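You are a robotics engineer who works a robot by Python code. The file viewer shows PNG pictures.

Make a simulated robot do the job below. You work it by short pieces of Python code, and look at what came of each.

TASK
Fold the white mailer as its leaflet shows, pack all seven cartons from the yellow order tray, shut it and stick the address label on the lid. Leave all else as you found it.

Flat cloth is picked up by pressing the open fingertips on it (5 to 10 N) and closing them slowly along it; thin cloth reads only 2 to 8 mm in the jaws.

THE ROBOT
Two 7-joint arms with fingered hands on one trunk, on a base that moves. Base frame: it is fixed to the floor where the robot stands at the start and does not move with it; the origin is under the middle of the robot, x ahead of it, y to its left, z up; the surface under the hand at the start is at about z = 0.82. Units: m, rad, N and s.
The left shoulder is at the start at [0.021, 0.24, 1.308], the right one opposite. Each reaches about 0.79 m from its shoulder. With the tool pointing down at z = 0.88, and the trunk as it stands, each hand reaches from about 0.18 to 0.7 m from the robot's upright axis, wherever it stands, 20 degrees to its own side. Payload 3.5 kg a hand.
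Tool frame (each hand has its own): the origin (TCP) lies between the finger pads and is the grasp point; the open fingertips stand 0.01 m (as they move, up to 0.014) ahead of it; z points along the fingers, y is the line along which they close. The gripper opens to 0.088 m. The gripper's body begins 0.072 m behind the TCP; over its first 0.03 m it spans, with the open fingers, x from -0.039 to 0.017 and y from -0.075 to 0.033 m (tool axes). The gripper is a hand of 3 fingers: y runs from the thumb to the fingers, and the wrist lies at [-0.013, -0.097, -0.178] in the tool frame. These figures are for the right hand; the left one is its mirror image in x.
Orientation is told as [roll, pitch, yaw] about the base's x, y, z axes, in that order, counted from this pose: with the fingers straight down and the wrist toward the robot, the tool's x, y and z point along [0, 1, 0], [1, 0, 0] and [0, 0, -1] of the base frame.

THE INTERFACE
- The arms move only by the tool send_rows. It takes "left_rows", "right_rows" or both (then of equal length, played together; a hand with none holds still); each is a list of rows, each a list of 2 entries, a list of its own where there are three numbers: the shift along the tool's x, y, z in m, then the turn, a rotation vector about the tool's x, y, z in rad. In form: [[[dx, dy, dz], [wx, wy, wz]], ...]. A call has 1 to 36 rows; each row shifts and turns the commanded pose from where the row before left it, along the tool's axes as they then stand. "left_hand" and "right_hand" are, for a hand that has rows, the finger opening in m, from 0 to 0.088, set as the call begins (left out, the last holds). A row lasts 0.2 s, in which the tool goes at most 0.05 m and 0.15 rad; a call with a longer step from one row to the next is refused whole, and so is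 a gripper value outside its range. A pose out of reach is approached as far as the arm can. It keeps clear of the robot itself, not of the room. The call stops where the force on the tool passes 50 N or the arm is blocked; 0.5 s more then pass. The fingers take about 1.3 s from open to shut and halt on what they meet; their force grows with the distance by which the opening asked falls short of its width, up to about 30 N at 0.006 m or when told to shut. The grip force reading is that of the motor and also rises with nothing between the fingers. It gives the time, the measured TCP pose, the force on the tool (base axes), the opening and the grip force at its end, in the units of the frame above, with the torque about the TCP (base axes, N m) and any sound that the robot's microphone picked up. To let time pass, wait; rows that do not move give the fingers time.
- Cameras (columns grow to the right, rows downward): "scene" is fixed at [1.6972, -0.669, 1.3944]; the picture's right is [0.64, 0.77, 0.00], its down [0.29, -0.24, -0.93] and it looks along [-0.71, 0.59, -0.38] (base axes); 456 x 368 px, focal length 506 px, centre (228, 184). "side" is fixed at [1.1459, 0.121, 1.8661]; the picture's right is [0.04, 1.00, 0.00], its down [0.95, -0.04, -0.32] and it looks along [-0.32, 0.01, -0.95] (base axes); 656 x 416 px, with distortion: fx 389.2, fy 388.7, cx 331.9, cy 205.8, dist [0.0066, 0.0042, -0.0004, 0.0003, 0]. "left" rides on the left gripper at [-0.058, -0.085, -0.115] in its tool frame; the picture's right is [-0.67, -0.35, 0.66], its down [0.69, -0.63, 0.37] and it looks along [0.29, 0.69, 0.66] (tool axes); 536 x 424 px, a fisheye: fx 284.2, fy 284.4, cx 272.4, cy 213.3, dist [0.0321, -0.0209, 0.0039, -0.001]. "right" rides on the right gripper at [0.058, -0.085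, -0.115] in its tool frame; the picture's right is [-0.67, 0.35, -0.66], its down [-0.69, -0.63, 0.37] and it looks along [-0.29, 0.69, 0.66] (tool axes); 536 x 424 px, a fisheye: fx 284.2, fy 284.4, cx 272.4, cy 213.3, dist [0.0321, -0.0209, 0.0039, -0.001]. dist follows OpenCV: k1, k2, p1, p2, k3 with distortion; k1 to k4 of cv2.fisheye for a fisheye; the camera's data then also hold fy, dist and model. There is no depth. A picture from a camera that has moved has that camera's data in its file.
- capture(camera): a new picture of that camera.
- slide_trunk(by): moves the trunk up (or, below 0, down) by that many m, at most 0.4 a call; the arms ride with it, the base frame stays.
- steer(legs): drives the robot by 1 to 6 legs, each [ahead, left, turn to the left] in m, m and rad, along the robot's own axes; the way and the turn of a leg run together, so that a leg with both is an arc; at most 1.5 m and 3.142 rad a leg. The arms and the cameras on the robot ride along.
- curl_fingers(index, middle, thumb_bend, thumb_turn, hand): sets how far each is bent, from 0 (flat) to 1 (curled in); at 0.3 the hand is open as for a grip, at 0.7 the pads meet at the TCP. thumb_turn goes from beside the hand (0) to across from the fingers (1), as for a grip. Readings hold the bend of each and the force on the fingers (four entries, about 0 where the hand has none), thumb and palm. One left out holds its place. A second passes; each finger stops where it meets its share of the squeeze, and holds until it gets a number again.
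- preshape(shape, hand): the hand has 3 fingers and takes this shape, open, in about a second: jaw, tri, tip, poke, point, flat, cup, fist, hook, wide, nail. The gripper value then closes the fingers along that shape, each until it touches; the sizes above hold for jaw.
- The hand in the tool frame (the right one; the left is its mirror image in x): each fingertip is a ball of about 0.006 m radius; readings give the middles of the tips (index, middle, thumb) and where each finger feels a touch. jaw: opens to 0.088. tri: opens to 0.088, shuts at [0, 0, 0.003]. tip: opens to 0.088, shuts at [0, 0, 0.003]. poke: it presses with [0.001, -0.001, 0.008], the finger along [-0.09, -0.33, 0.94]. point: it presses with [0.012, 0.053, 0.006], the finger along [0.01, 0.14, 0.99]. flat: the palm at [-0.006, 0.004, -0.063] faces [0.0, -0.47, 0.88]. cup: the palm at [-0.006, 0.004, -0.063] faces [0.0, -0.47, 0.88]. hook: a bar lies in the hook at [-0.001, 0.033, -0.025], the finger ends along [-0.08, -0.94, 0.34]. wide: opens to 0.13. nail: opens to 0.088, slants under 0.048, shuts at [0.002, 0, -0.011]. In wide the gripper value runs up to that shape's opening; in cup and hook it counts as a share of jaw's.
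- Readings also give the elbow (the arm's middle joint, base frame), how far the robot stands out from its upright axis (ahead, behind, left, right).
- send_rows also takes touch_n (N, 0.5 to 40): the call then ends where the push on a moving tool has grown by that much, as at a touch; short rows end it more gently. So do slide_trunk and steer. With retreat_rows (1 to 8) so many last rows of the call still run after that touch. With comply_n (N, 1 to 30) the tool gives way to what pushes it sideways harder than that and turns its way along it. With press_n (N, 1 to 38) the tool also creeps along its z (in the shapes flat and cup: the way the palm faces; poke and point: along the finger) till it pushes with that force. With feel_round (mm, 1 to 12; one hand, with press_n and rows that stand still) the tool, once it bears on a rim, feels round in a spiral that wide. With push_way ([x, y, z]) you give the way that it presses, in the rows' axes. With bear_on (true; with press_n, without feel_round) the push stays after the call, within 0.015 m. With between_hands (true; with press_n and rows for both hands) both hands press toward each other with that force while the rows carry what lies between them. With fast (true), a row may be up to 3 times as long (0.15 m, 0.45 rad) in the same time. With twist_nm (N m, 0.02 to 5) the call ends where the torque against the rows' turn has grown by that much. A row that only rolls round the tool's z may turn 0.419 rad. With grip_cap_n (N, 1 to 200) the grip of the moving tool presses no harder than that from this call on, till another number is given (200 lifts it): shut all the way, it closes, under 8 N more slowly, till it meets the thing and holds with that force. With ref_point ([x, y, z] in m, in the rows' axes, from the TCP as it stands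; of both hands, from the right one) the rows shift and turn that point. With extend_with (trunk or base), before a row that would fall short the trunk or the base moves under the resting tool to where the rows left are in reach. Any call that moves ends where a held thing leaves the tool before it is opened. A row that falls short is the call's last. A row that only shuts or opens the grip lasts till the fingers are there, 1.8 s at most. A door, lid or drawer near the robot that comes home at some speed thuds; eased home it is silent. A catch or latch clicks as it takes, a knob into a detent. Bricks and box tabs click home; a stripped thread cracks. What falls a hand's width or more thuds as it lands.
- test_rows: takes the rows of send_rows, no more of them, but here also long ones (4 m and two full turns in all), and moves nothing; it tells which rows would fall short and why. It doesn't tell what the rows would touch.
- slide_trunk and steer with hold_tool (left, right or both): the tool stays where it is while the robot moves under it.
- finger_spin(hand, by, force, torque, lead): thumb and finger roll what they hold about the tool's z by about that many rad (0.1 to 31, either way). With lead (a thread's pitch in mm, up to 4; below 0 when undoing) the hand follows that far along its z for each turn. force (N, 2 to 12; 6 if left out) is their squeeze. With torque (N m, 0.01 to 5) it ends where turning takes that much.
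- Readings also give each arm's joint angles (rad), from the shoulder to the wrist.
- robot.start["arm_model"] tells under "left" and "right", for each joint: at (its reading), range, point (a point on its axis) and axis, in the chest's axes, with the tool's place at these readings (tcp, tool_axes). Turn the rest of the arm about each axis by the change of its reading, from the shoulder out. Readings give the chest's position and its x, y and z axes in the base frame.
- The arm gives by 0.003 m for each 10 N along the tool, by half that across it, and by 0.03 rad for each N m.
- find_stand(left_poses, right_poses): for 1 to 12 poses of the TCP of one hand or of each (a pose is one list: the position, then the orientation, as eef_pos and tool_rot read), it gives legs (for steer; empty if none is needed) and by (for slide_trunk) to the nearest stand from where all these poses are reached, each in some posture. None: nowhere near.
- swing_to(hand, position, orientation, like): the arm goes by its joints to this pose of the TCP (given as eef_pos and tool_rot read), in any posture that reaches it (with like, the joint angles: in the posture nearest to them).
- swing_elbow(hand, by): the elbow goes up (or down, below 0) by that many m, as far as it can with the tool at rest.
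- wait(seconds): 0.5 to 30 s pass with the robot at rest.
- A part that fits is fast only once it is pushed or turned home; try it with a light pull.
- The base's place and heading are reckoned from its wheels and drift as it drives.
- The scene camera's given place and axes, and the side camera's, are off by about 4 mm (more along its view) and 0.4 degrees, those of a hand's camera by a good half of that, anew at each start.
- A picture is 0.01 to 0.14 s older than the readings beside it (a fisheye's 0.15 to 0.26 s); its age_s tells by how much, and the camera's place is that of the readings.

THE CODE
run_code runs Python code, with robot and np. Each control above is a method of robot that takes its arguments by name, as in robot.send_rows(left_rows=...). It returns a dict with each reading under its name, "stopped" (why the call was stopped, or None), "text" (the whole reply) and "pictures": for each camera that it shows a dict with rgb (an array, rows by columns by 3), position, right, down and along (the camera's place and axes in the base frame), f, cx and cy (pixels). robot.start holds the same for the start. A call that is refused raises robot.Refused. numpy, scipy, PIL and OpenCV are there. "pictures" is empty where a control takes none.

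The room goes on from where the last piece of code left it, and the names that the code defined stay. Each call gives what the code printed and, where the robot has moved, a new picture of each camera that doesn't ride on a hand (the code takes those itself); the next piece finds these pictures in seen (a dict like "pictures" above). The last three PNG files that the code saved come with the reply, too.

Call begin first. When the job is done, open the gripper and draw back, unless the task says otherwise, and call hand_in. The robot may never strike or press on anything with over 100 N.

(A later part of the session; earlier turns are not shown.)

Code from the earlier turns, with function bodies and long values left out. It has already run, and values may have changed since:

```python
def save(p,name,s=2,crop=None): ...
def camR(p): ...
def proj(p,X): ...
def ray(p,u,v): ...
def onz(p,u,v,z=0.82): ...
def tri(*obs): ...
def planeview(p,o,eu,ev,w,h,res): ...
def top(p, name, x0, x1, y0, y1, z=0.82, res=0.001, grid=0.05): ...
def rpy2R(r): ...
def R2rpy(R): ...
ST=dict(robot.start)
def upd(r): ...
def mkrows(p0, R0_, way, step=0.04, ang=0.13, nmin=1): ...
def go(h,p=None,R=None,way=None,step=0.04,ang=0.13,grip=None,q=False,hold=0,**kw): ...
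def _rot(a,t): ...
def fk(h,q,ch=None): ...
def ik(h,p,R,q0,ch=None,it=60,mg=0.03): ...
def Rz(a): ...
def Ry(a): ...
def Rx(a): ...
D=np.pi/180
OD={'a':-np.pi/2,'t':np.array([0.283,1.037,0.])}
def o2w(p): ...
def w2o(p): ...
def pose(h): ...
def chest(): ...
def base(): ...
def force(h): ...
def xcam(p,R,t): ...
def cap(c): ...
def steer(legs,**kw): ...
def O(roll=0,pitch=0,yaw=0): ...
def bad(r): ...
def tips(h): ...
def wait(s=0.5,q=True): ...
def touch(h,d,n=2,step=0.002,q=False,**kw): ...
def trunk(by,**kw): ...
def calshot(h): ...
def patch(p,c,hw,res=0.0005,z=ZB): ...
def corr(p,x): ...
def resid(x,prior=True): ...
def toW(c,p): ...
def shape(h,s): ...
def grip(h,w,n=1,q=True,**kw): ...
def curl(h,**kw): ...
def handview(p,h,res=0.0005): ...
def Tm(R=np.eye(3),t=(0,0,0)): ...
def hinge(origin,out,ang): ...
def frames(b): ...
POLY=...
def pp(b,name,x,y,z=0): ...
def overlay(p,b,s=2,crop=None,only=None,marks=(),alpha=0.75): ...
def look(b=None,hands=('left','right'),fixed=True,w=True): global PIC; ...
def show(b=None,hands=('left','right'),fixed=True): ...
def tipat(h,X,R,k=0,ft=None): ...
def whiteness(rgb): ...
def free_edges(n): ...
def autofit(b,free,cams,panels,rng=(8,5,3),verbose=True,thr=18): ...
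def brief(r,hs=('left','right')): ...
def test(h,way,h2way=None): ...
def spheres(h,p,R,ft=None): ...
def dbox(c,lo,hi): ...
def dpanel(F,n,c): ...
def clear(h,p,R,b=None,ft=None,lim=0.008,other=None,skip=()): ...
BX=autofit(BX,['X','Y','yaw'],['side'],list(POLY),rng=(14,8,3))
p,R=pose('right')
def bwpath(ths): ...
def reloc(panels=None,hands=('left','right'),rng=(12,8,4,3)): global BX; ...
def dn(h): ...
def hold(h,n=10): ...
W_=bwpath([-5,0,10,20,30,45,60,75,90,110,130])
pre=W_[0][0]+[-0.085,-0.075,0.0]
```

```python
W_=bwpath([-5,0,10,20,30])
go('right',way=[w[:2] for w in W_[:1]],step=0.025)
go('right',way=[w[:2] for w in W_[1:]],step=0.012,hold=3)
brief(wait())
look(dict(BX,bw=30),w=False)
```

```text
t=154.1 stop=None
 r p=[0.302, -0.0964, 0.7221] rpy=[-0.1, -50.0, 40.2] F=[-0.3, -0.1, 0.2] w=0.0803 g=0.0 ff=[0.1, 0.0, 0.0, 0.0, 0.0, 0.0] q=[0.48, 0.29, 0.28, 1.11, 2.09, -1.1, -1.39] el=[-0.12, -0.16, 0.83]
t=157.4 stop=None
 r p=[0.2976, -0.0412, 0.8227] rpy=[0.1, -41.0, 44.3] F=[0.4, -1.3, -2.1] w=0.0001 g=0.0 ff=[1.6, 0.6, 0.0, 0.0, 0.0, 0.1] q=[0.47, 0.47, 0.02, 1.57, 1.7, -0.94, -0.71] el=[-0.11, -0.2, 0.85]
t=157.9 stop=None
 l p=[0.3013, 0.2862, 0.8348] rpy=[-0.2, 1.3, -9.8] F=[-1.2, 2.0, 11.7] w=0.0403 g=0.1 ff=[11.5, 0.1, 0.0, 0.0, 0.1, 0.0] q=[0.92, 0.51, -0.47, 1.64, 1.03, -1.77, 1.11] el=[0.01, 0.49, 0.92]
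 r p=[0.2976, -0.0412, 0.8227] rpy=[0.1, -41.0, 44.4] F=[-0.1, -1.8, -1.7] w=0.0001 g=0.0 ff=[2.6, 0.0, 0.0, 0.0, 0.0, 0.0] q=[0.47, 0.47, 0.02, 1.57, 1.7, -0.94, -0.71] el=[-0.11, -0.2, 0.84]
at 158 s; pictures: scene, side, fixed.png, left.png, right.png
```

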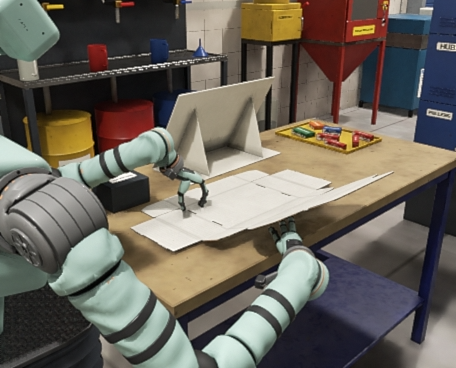

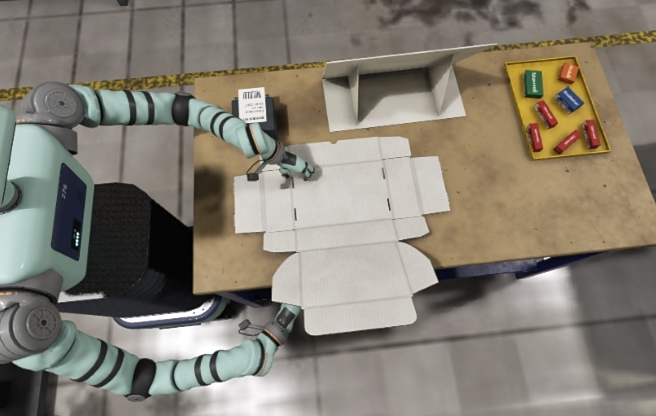

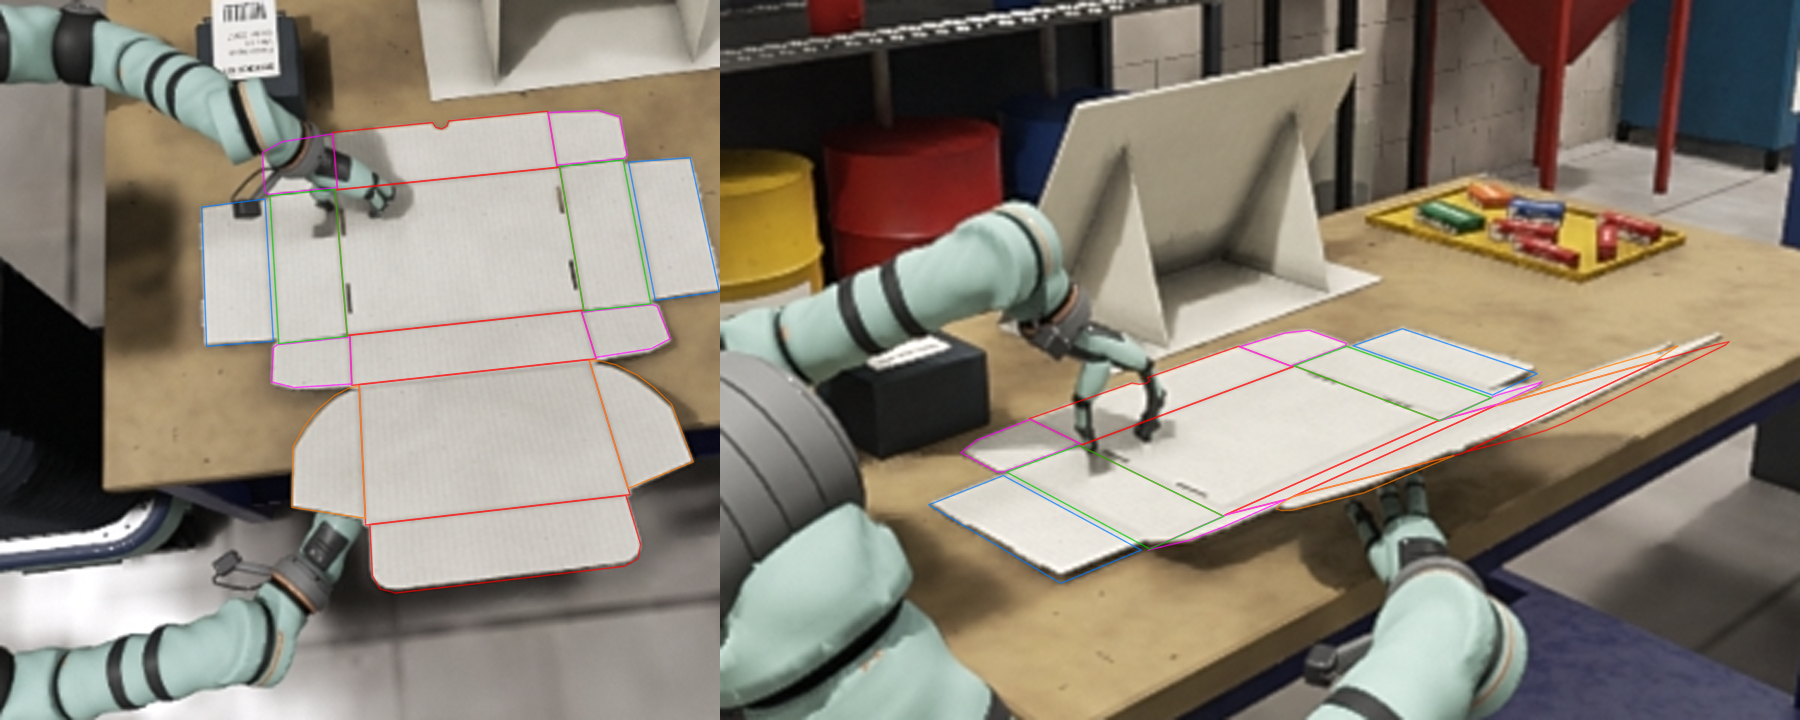

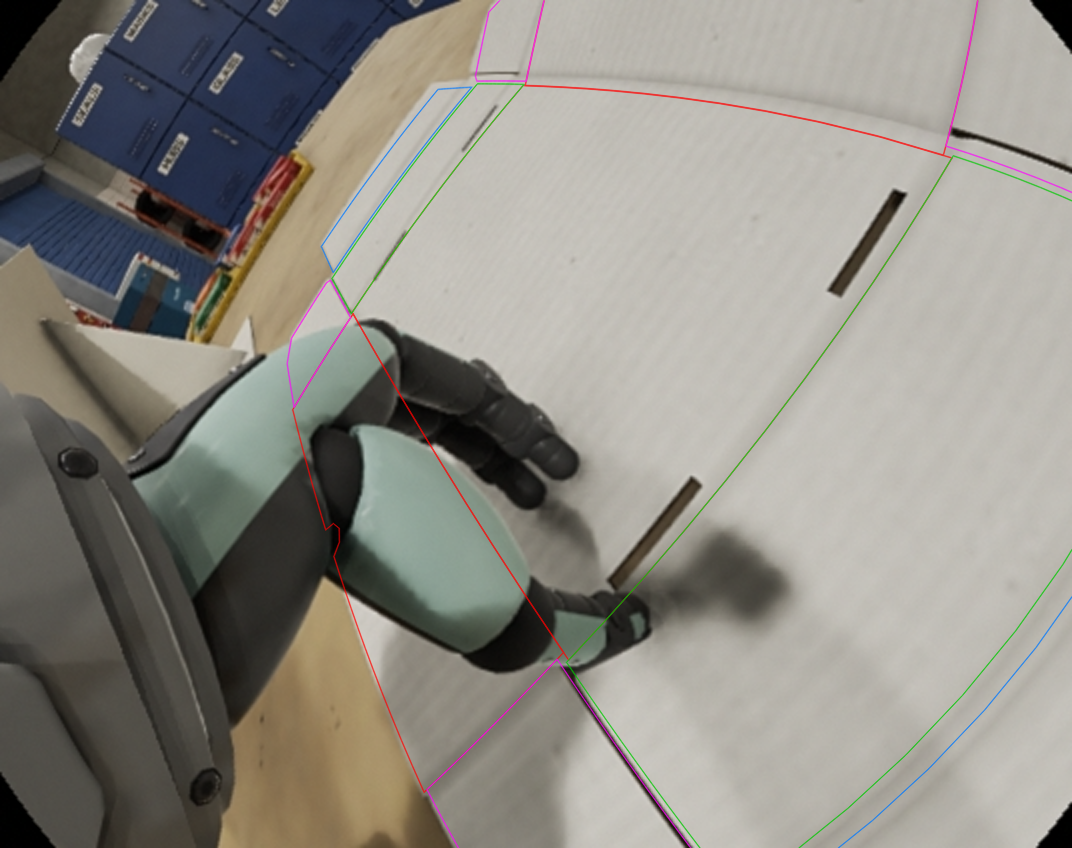

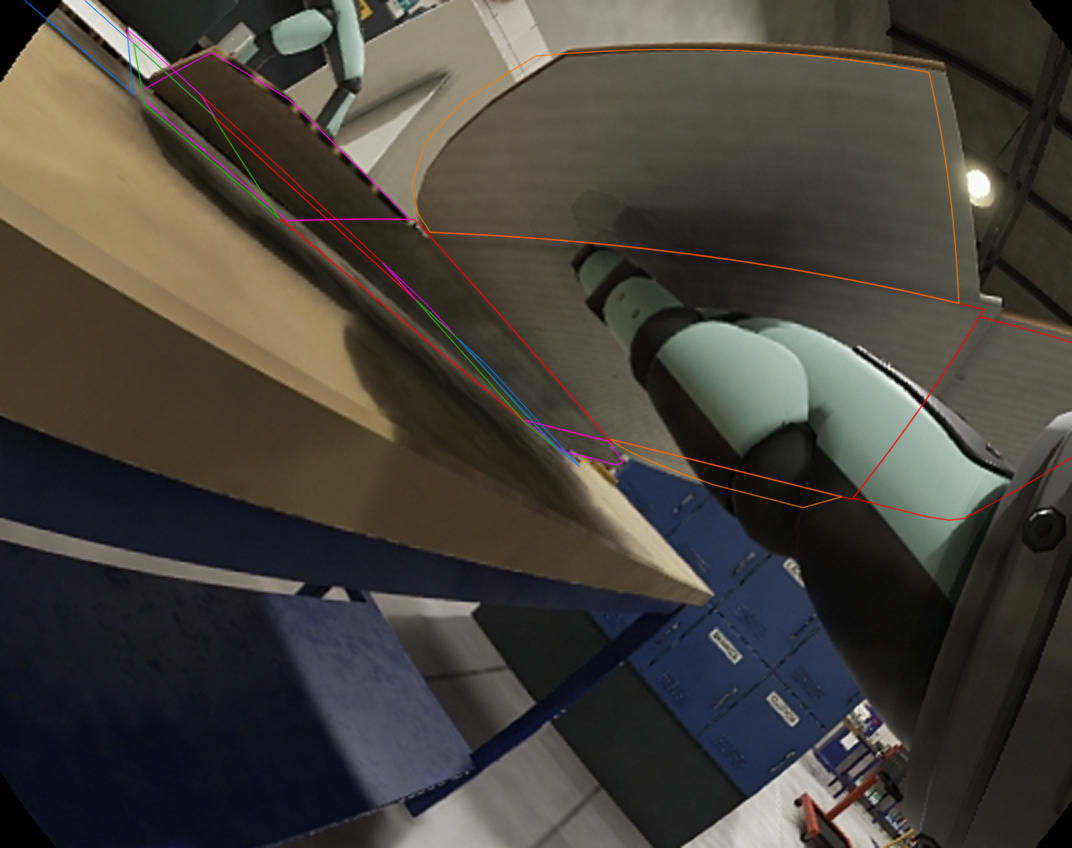

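```python
W_=bwpath([38,45,52,60,68,75,83,90])
print([clear('right',p,R) for p,R,b in W_])
go('right',way=[w[:2] for w in W_[:4]],step=0.012,hold=3)
go('right',way=[w[:2] for w in W_[4:]],step=0.012,hold=3)
brief(wait())
look(dict(BX,bw=90),w=False)
```

```text
[{}, {}, {}, {}, {}, {}, {}, {}]
t=160.8 stop=None
 r p=[0.2875, 0.0189, 0.8616] rpy=[0.1, -21.5, 49.9] F=[0.8, -3.1, -1.5] w=0.0001 g=0.1 ff=[3.4, 0.0, 0.0, 0.1, 0.0, 0.0] q=[0.71, 0.61, -0.24, 1.7, 1.45, -1.22, -0.05] el=[-0.05, -0.22, 0.89]
t=162.9 stop=None
 r p=[0.2875, 0.0627, 0.8706] rpy=[0.2, -12.5, 54.3] F=[0.8, -3.0, 0.8] w=0.0807 g=0.1 ff=[2.4, 0.0, 0.1, 0.0, 0.1, 0.0] q=[0.89, 0.57, -0.36, 1.63, 1.47, -1.4, 0.1] el=[-0.0, -0.19, 0.92]
t=163.4 stop=None
 l p=[0.301, 0.2864, 0.8334] rpy=[-0.2, 1.3, -9.8] F=[-0.2, 0.3, 11.4] w=0.0406 g=0.1 ff=[6.1, 5.4, 0.0, 0.0, 0.0, 0.0] q=[0.92, 0.51, -0.47, 1.64, 1.03, -1.76, 1.1] el=[0.0, 0.49, 0.92]
 r p=[0.2876, 0.0627, 0.8705] rpy=[0.2, -12.5, 54.3] F=[-0.0, -1.7, 0.5] w=0.0000 g=0.0 ff=[2.3, 0.1, 0.1, 0.1, 0.0, 0.1] q=[0.89, 0.57, -0.36, 1.63, 1.47, -1.4, 0.1] el=[-0.0, -0.19, 0.92]
at 163 s; pictures: scene, side, fixed.png, left.png, right.png
```

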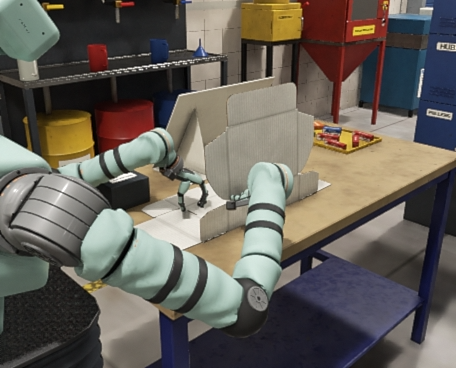

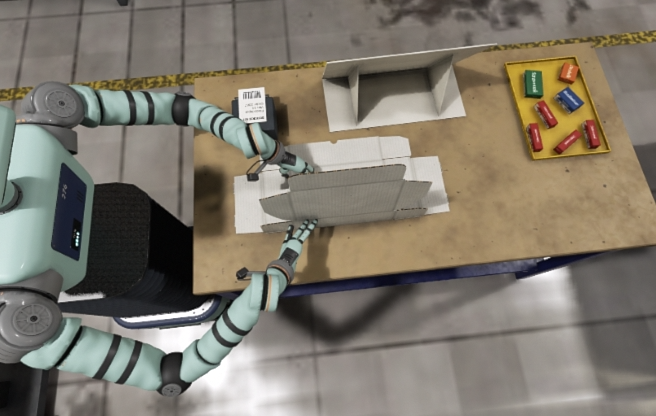

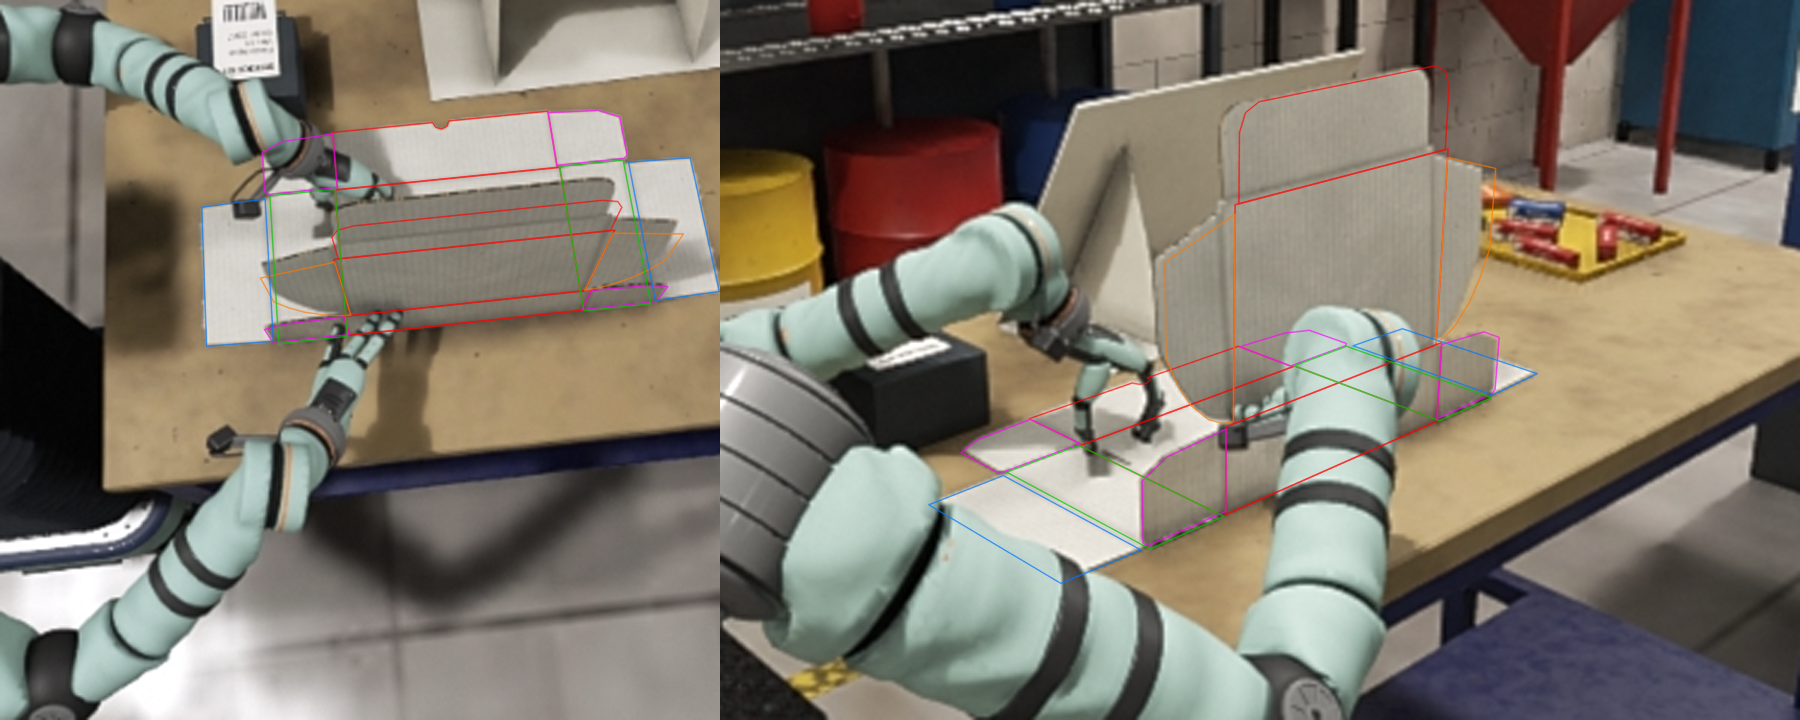

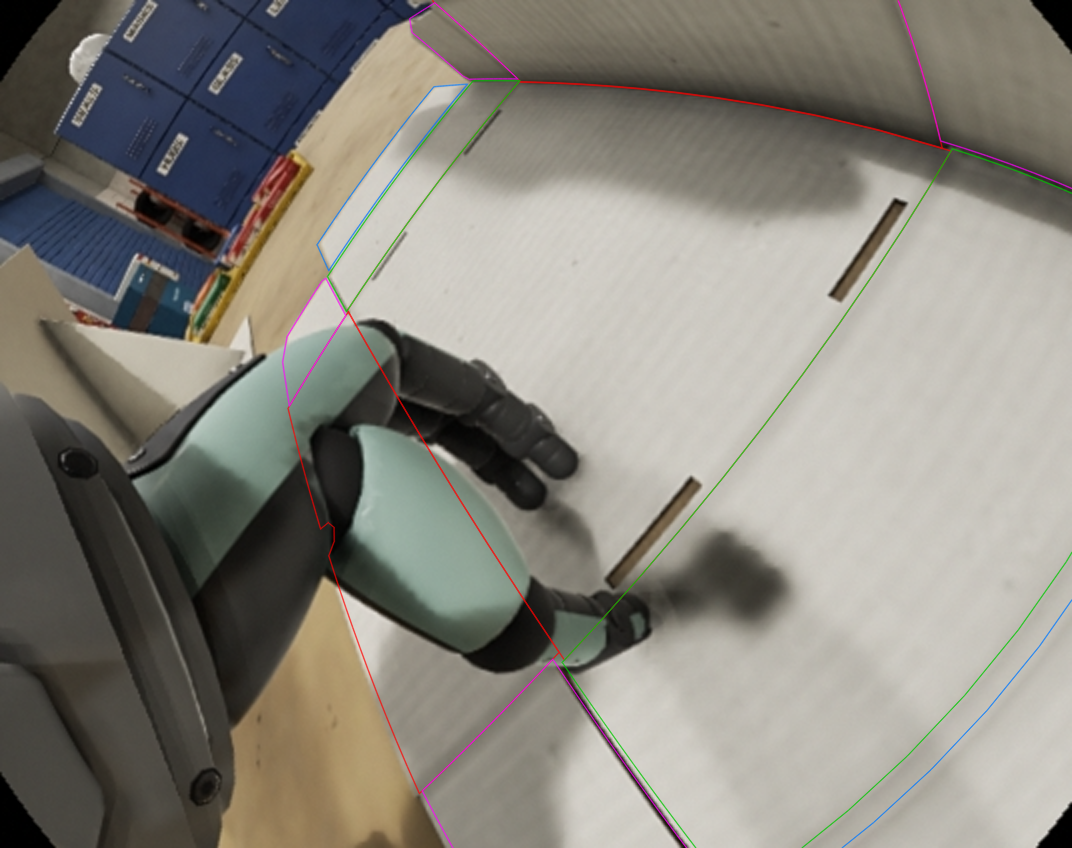

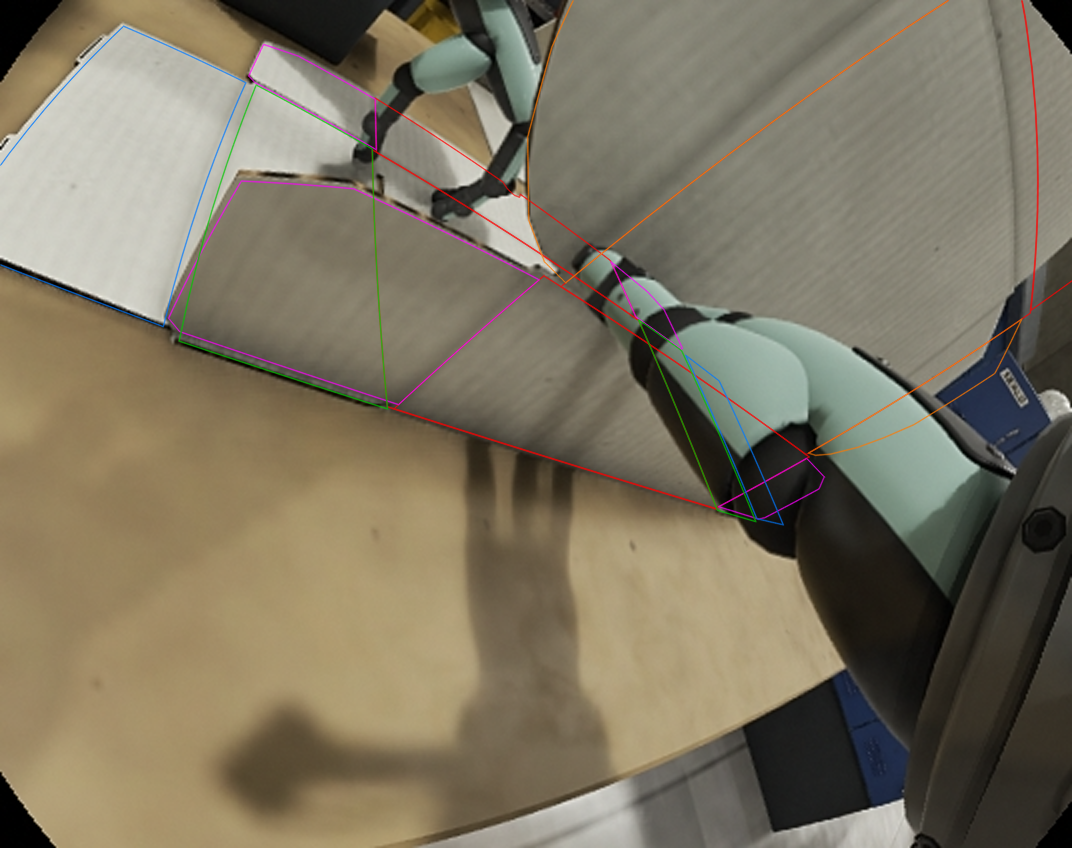

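```python
for th in (82,74,66,58):
    W_=bwpath([th]); go('right',way=[w[:2] for w in W_],step=0.012,hold=3,q=True); print(th,ST['right_finger forces'],force('right'))
wait(2)
look(None,hands=('left',),w=False)
b=autofit(dict(BX,bw=68,lid=3),['bw','lid'],['side','scene'],['tuck','wL','wR','eBL','eBR'],rng=(14,10,6,3)); show(b,hands=())
```

```text
82 [2.0, 0.0, 0.0, 0.0, 0.0, 0.0] [-0.00658512 -3.19999322 -1.7       ]
74 [1.6, 0.0, 0.0, 0.0, 0.0, 0.0] [ 0.59444254 -2.70122899 -0.5       ]
66 [0.9, 0.0, 0.0, 0.1, 0.0, 0.1] [-0.2010285  -0.49958737  0.1       ]
58 [0.2, 0.0, 0.0, 0.0, 0.0, 0.1] [ 0.09835351 -0.80020409 -0.8       ]
{'bw': 61.9, 'lid': 13.2} n [72, 9] med 0.45
at 171 s; pictures: scene, side, left.png, fixed.png
```

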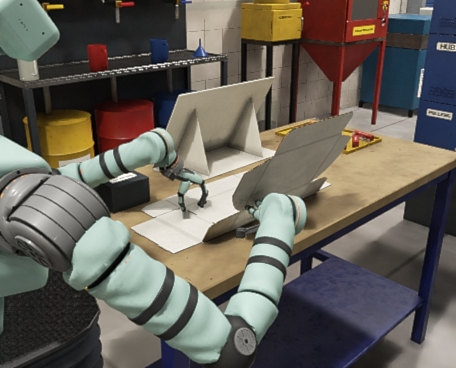

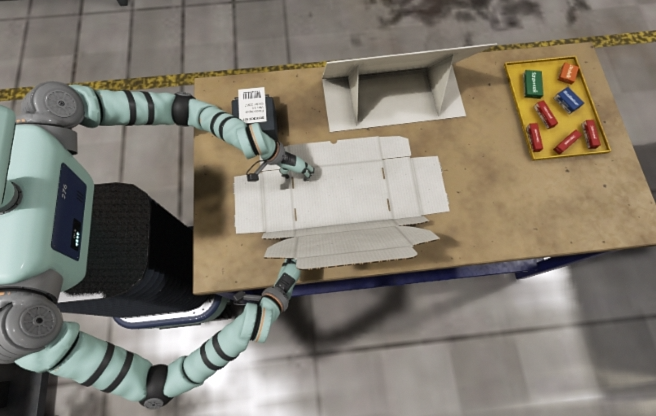

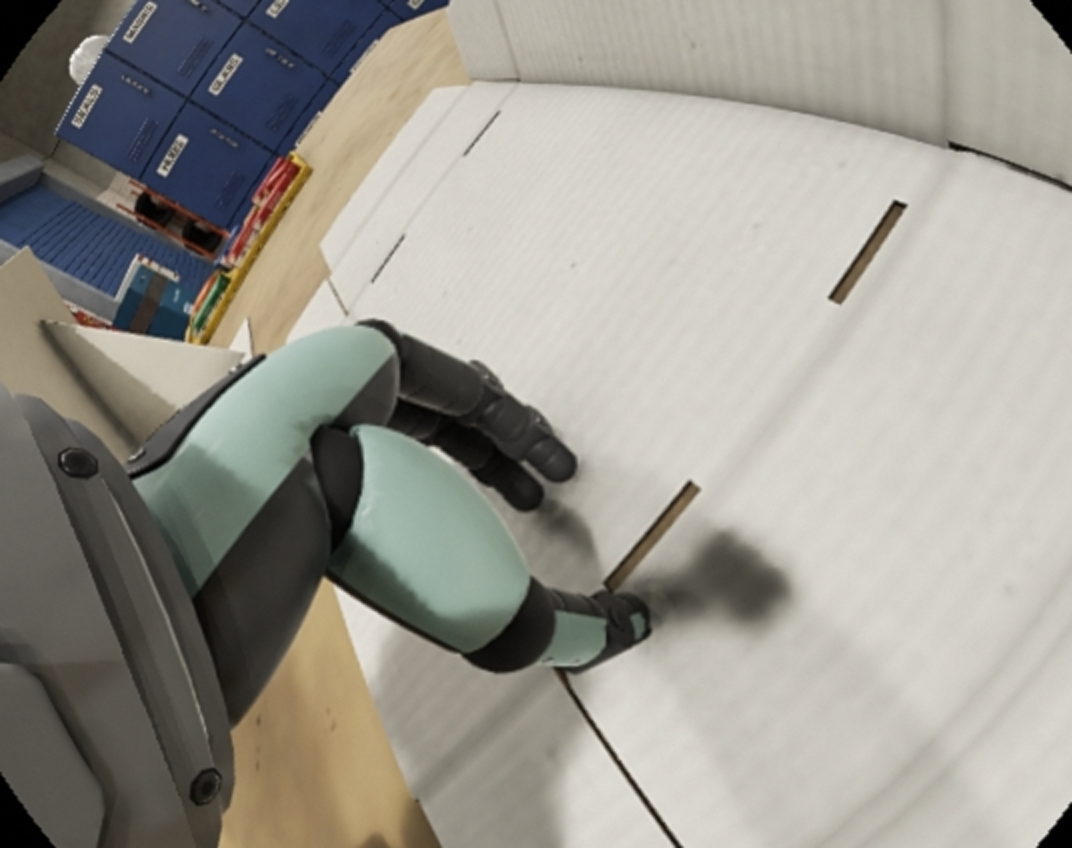

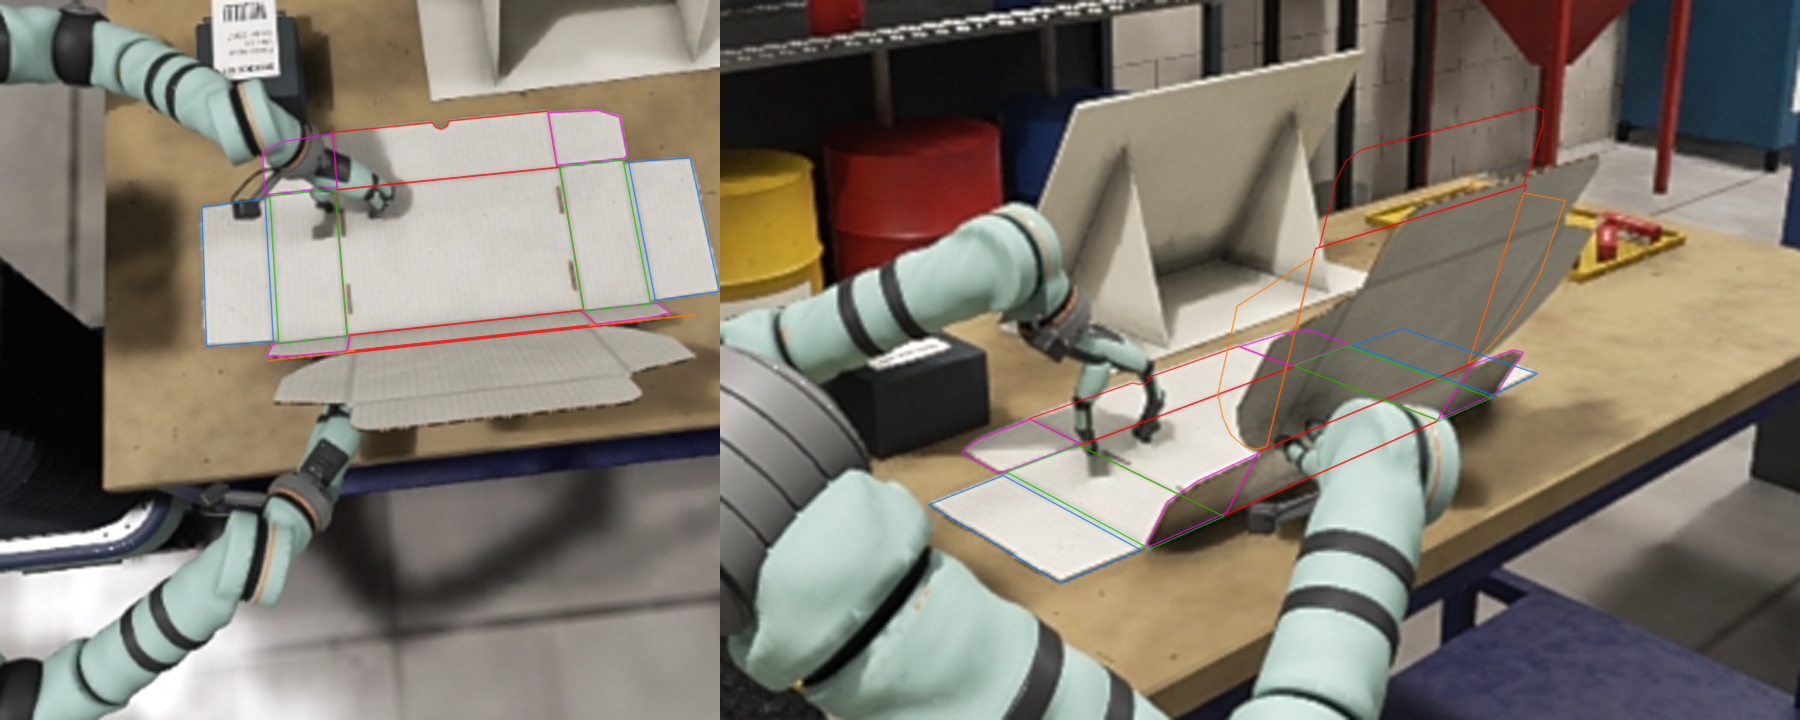

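```python
for th in (110,120,125,130): print(th,clear('left',*pose('left'),dict(BX,bw=th,lid=5),lim=0.025,skip=('idx','mid','thm','idxT','midT','thmT')))
W_=bwpath([66,75,83,90,98,106,112,118])
print([clear('right',p,R,other=spheres('left',*pose('left'))) for p,R,b in W_])
go('right',way=[w[:2] for w in W_[:5]],step=0.015,hold=2)
go('right',way=[w[:2] for w in W_[5:]],step=0.012,hold=3)
brief(wait())
look(dict(BX,bw=119,lid=4),w=False,hands=('right',))
```

```text
110 {}
120 {'wrist/wR': 11, 'ring/wR': 23, 'cam/wR': 1, 'brk/wR': 14}
125 {'wrist/wR': -2, 'ring/wR': 4, 'cam/wR': -6, 'brk/wR': -3}
130 {'wrist/wR': -8, 'ring/lid': 16, 'ring/wR': -16, 'palm/lid': 21, 'palm/wR': 15, 'cam/wR': -3, 'brk/wR': -8}
[{}, {}, {}, {}, {}, {}, {}, {}]
t=172.8 stop=None
 r p=[0.288, 0.0716, 0.8732] rpy=[0.1, -9.9, 55.6] F=[0.5, -3.2, -0.1] w=0.0807 g=0.1 ff=[2.5, 0.0, 0.0, 0.0, 0.0, 0.0] q=[0.94, 0.58, -0.41, 1.61, 1.49, -1.43, 0.14] el=[0.01, -0.2, 0.93]
t=174.5 stop=None
 r p=[0.2878, 0.0925, 0.8697] rpy=[0.1, -3.7, 58.1] F=[0.4, -2.2, 1.5] w=0.0807 g=0.1 ff=[2.1, 0.0, 0.1, 0.0, 0.1, 0.0] q=[1.05, 0.54, -0.5, 1.51, 1.53, -1.52, 0.19] el=[0.03, -0.17, 0.95]
t=175.0 stop=None
 l p=[0.3007, 0.2862, 0.8339] rpy=[-0.2, 1.3, -9.8] F=[-0.4, 0.4, 11.7] w=0.0402 g=0.0 ff=[7.7, 4.1, 0.1, 0.0, 0.1, 0.0] q=[0.92, 0.51, -0.47, 1.64, 1.03, -1.76, 1.1] el=[0.0, 0.49, 0.92]
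 r p=[0.2876, 0.0927, 0.8699] rpy=[0.1, -3.8, 58.2] F=[-0.5, -1.3, 1.2] w=0.0001 g=0.0 ff=[2.3, 0.1, 0.0, 0.0, 0.0, 0.1] q=[1.05, 0.54, -0.5, 1.51, 1.53, -1.52, 0.19] el=[0.03, -0.17, 0.95]
at 175 s; pictures: scene, side, fixed.png, right.png
```

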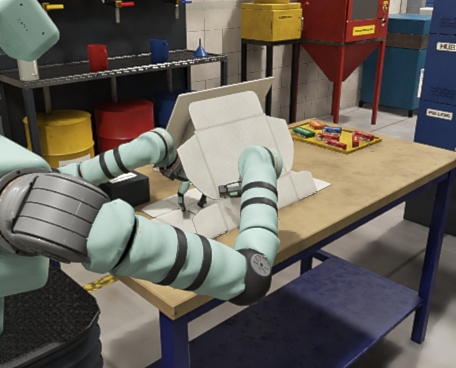

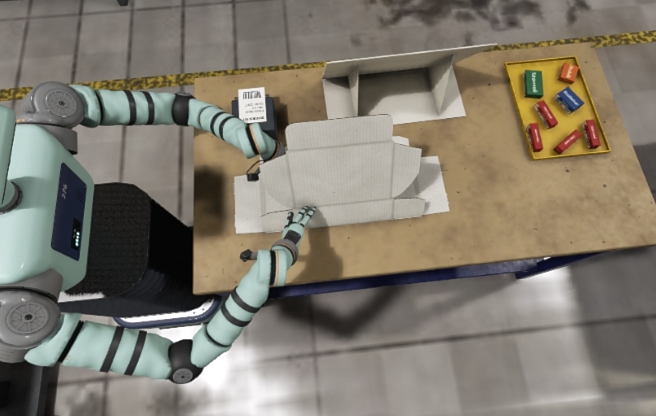

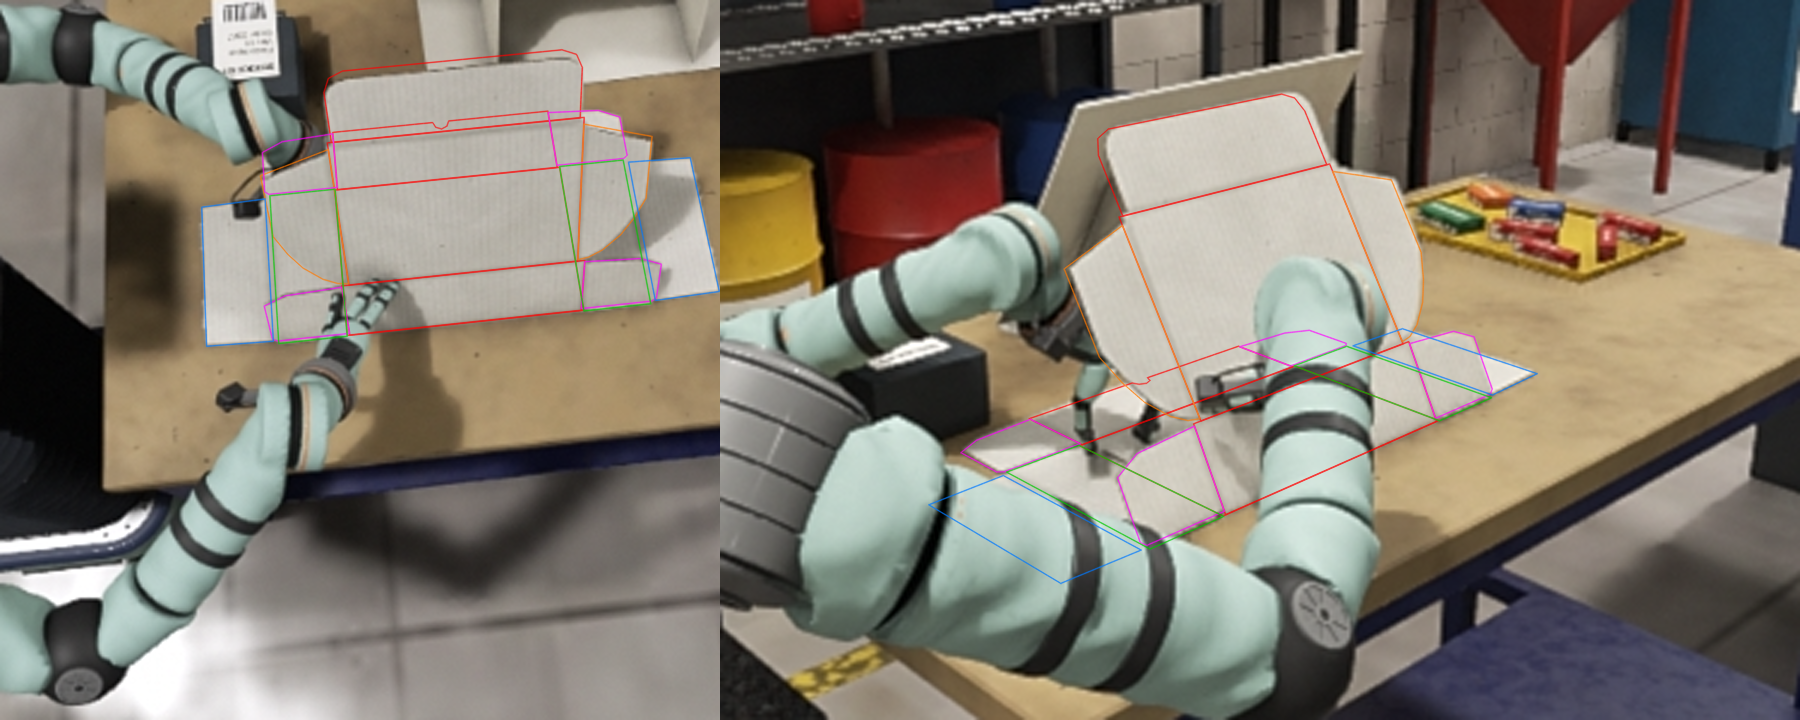

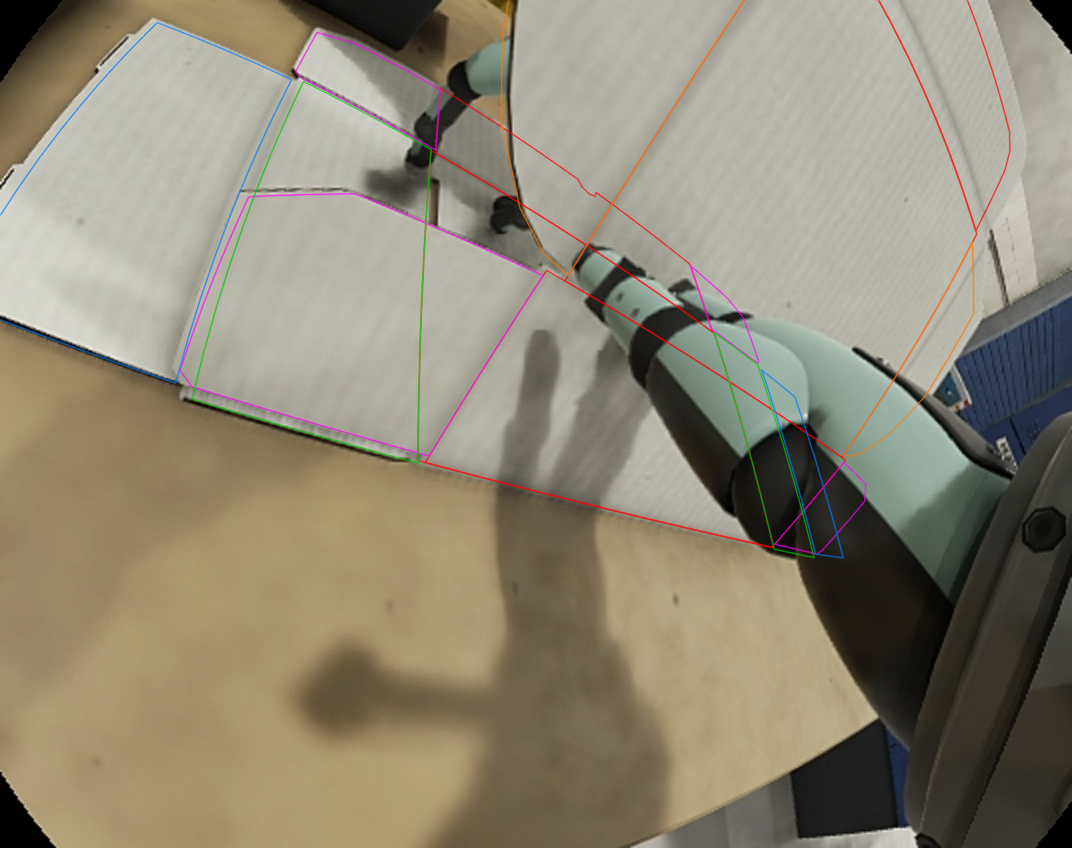

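```python
print('held'); b=autofit(dict(BX,bw=118,lid=3),['bw','lid'],['side','scene'],['tuck','wL','wR','eBL','eBR'],rng=(6,4,3))
W_=bwpath([110,100,90,80,70]); go('right',way=[w[:2] for w in W_],step=0.012,hold=3)
p,R=pose('right'); go('right',p+[-0.06,-0.05,0.03],O(0,-10,35))
wait(2)
look(None,w=False)
b=autofit(dict(BX,bw=88,lid=2),['bw','lid'],['side','scene'],['tuck','wL','wR','eBL','eBR'],rng=(14,10,6,3)); show(b,hands=('right',))
```

```text
held
{'bw': 122.7, 'lid': -4.2} n [109, 148] med 0.56
t=177.1 stop=None
 r p=[0.2884, 0.0365, 0.8626] rpy=[-0.1, -18.4, 51.7] F=[0.9, -0.8, -0.1] w=0.0804 g=0.0 ff=[0.1, 0.1, 0.2, 0.1, 0.0, 0.0] q=[0.77, 0.6, -0.29, 1.68, 1.45, -1.26, 0.0] el=[-0.04, -0.22, 0.9]
t=178.4 stop=None
 r p=[0.2275, -0.0141, 0.892] rpy=[-0.4, -10.2, 35.0] F=[0.3, -0.8, 0.0] w=0.0804 g=0.0 ff=[0.0, 0.0, 0.1, 0.0, 0.0, 0.0] q=[0.69, 0.79, -0.28, 2.05, 1.33, -1.54, 0.64] el=[-0.06, -0.27, 0.92]
{'bw': 84.5, 'lid': 7.9} n [32, 10] med 1.12
at 180 s; pictures: scene, side, left.png, fixed.png, right.png
```

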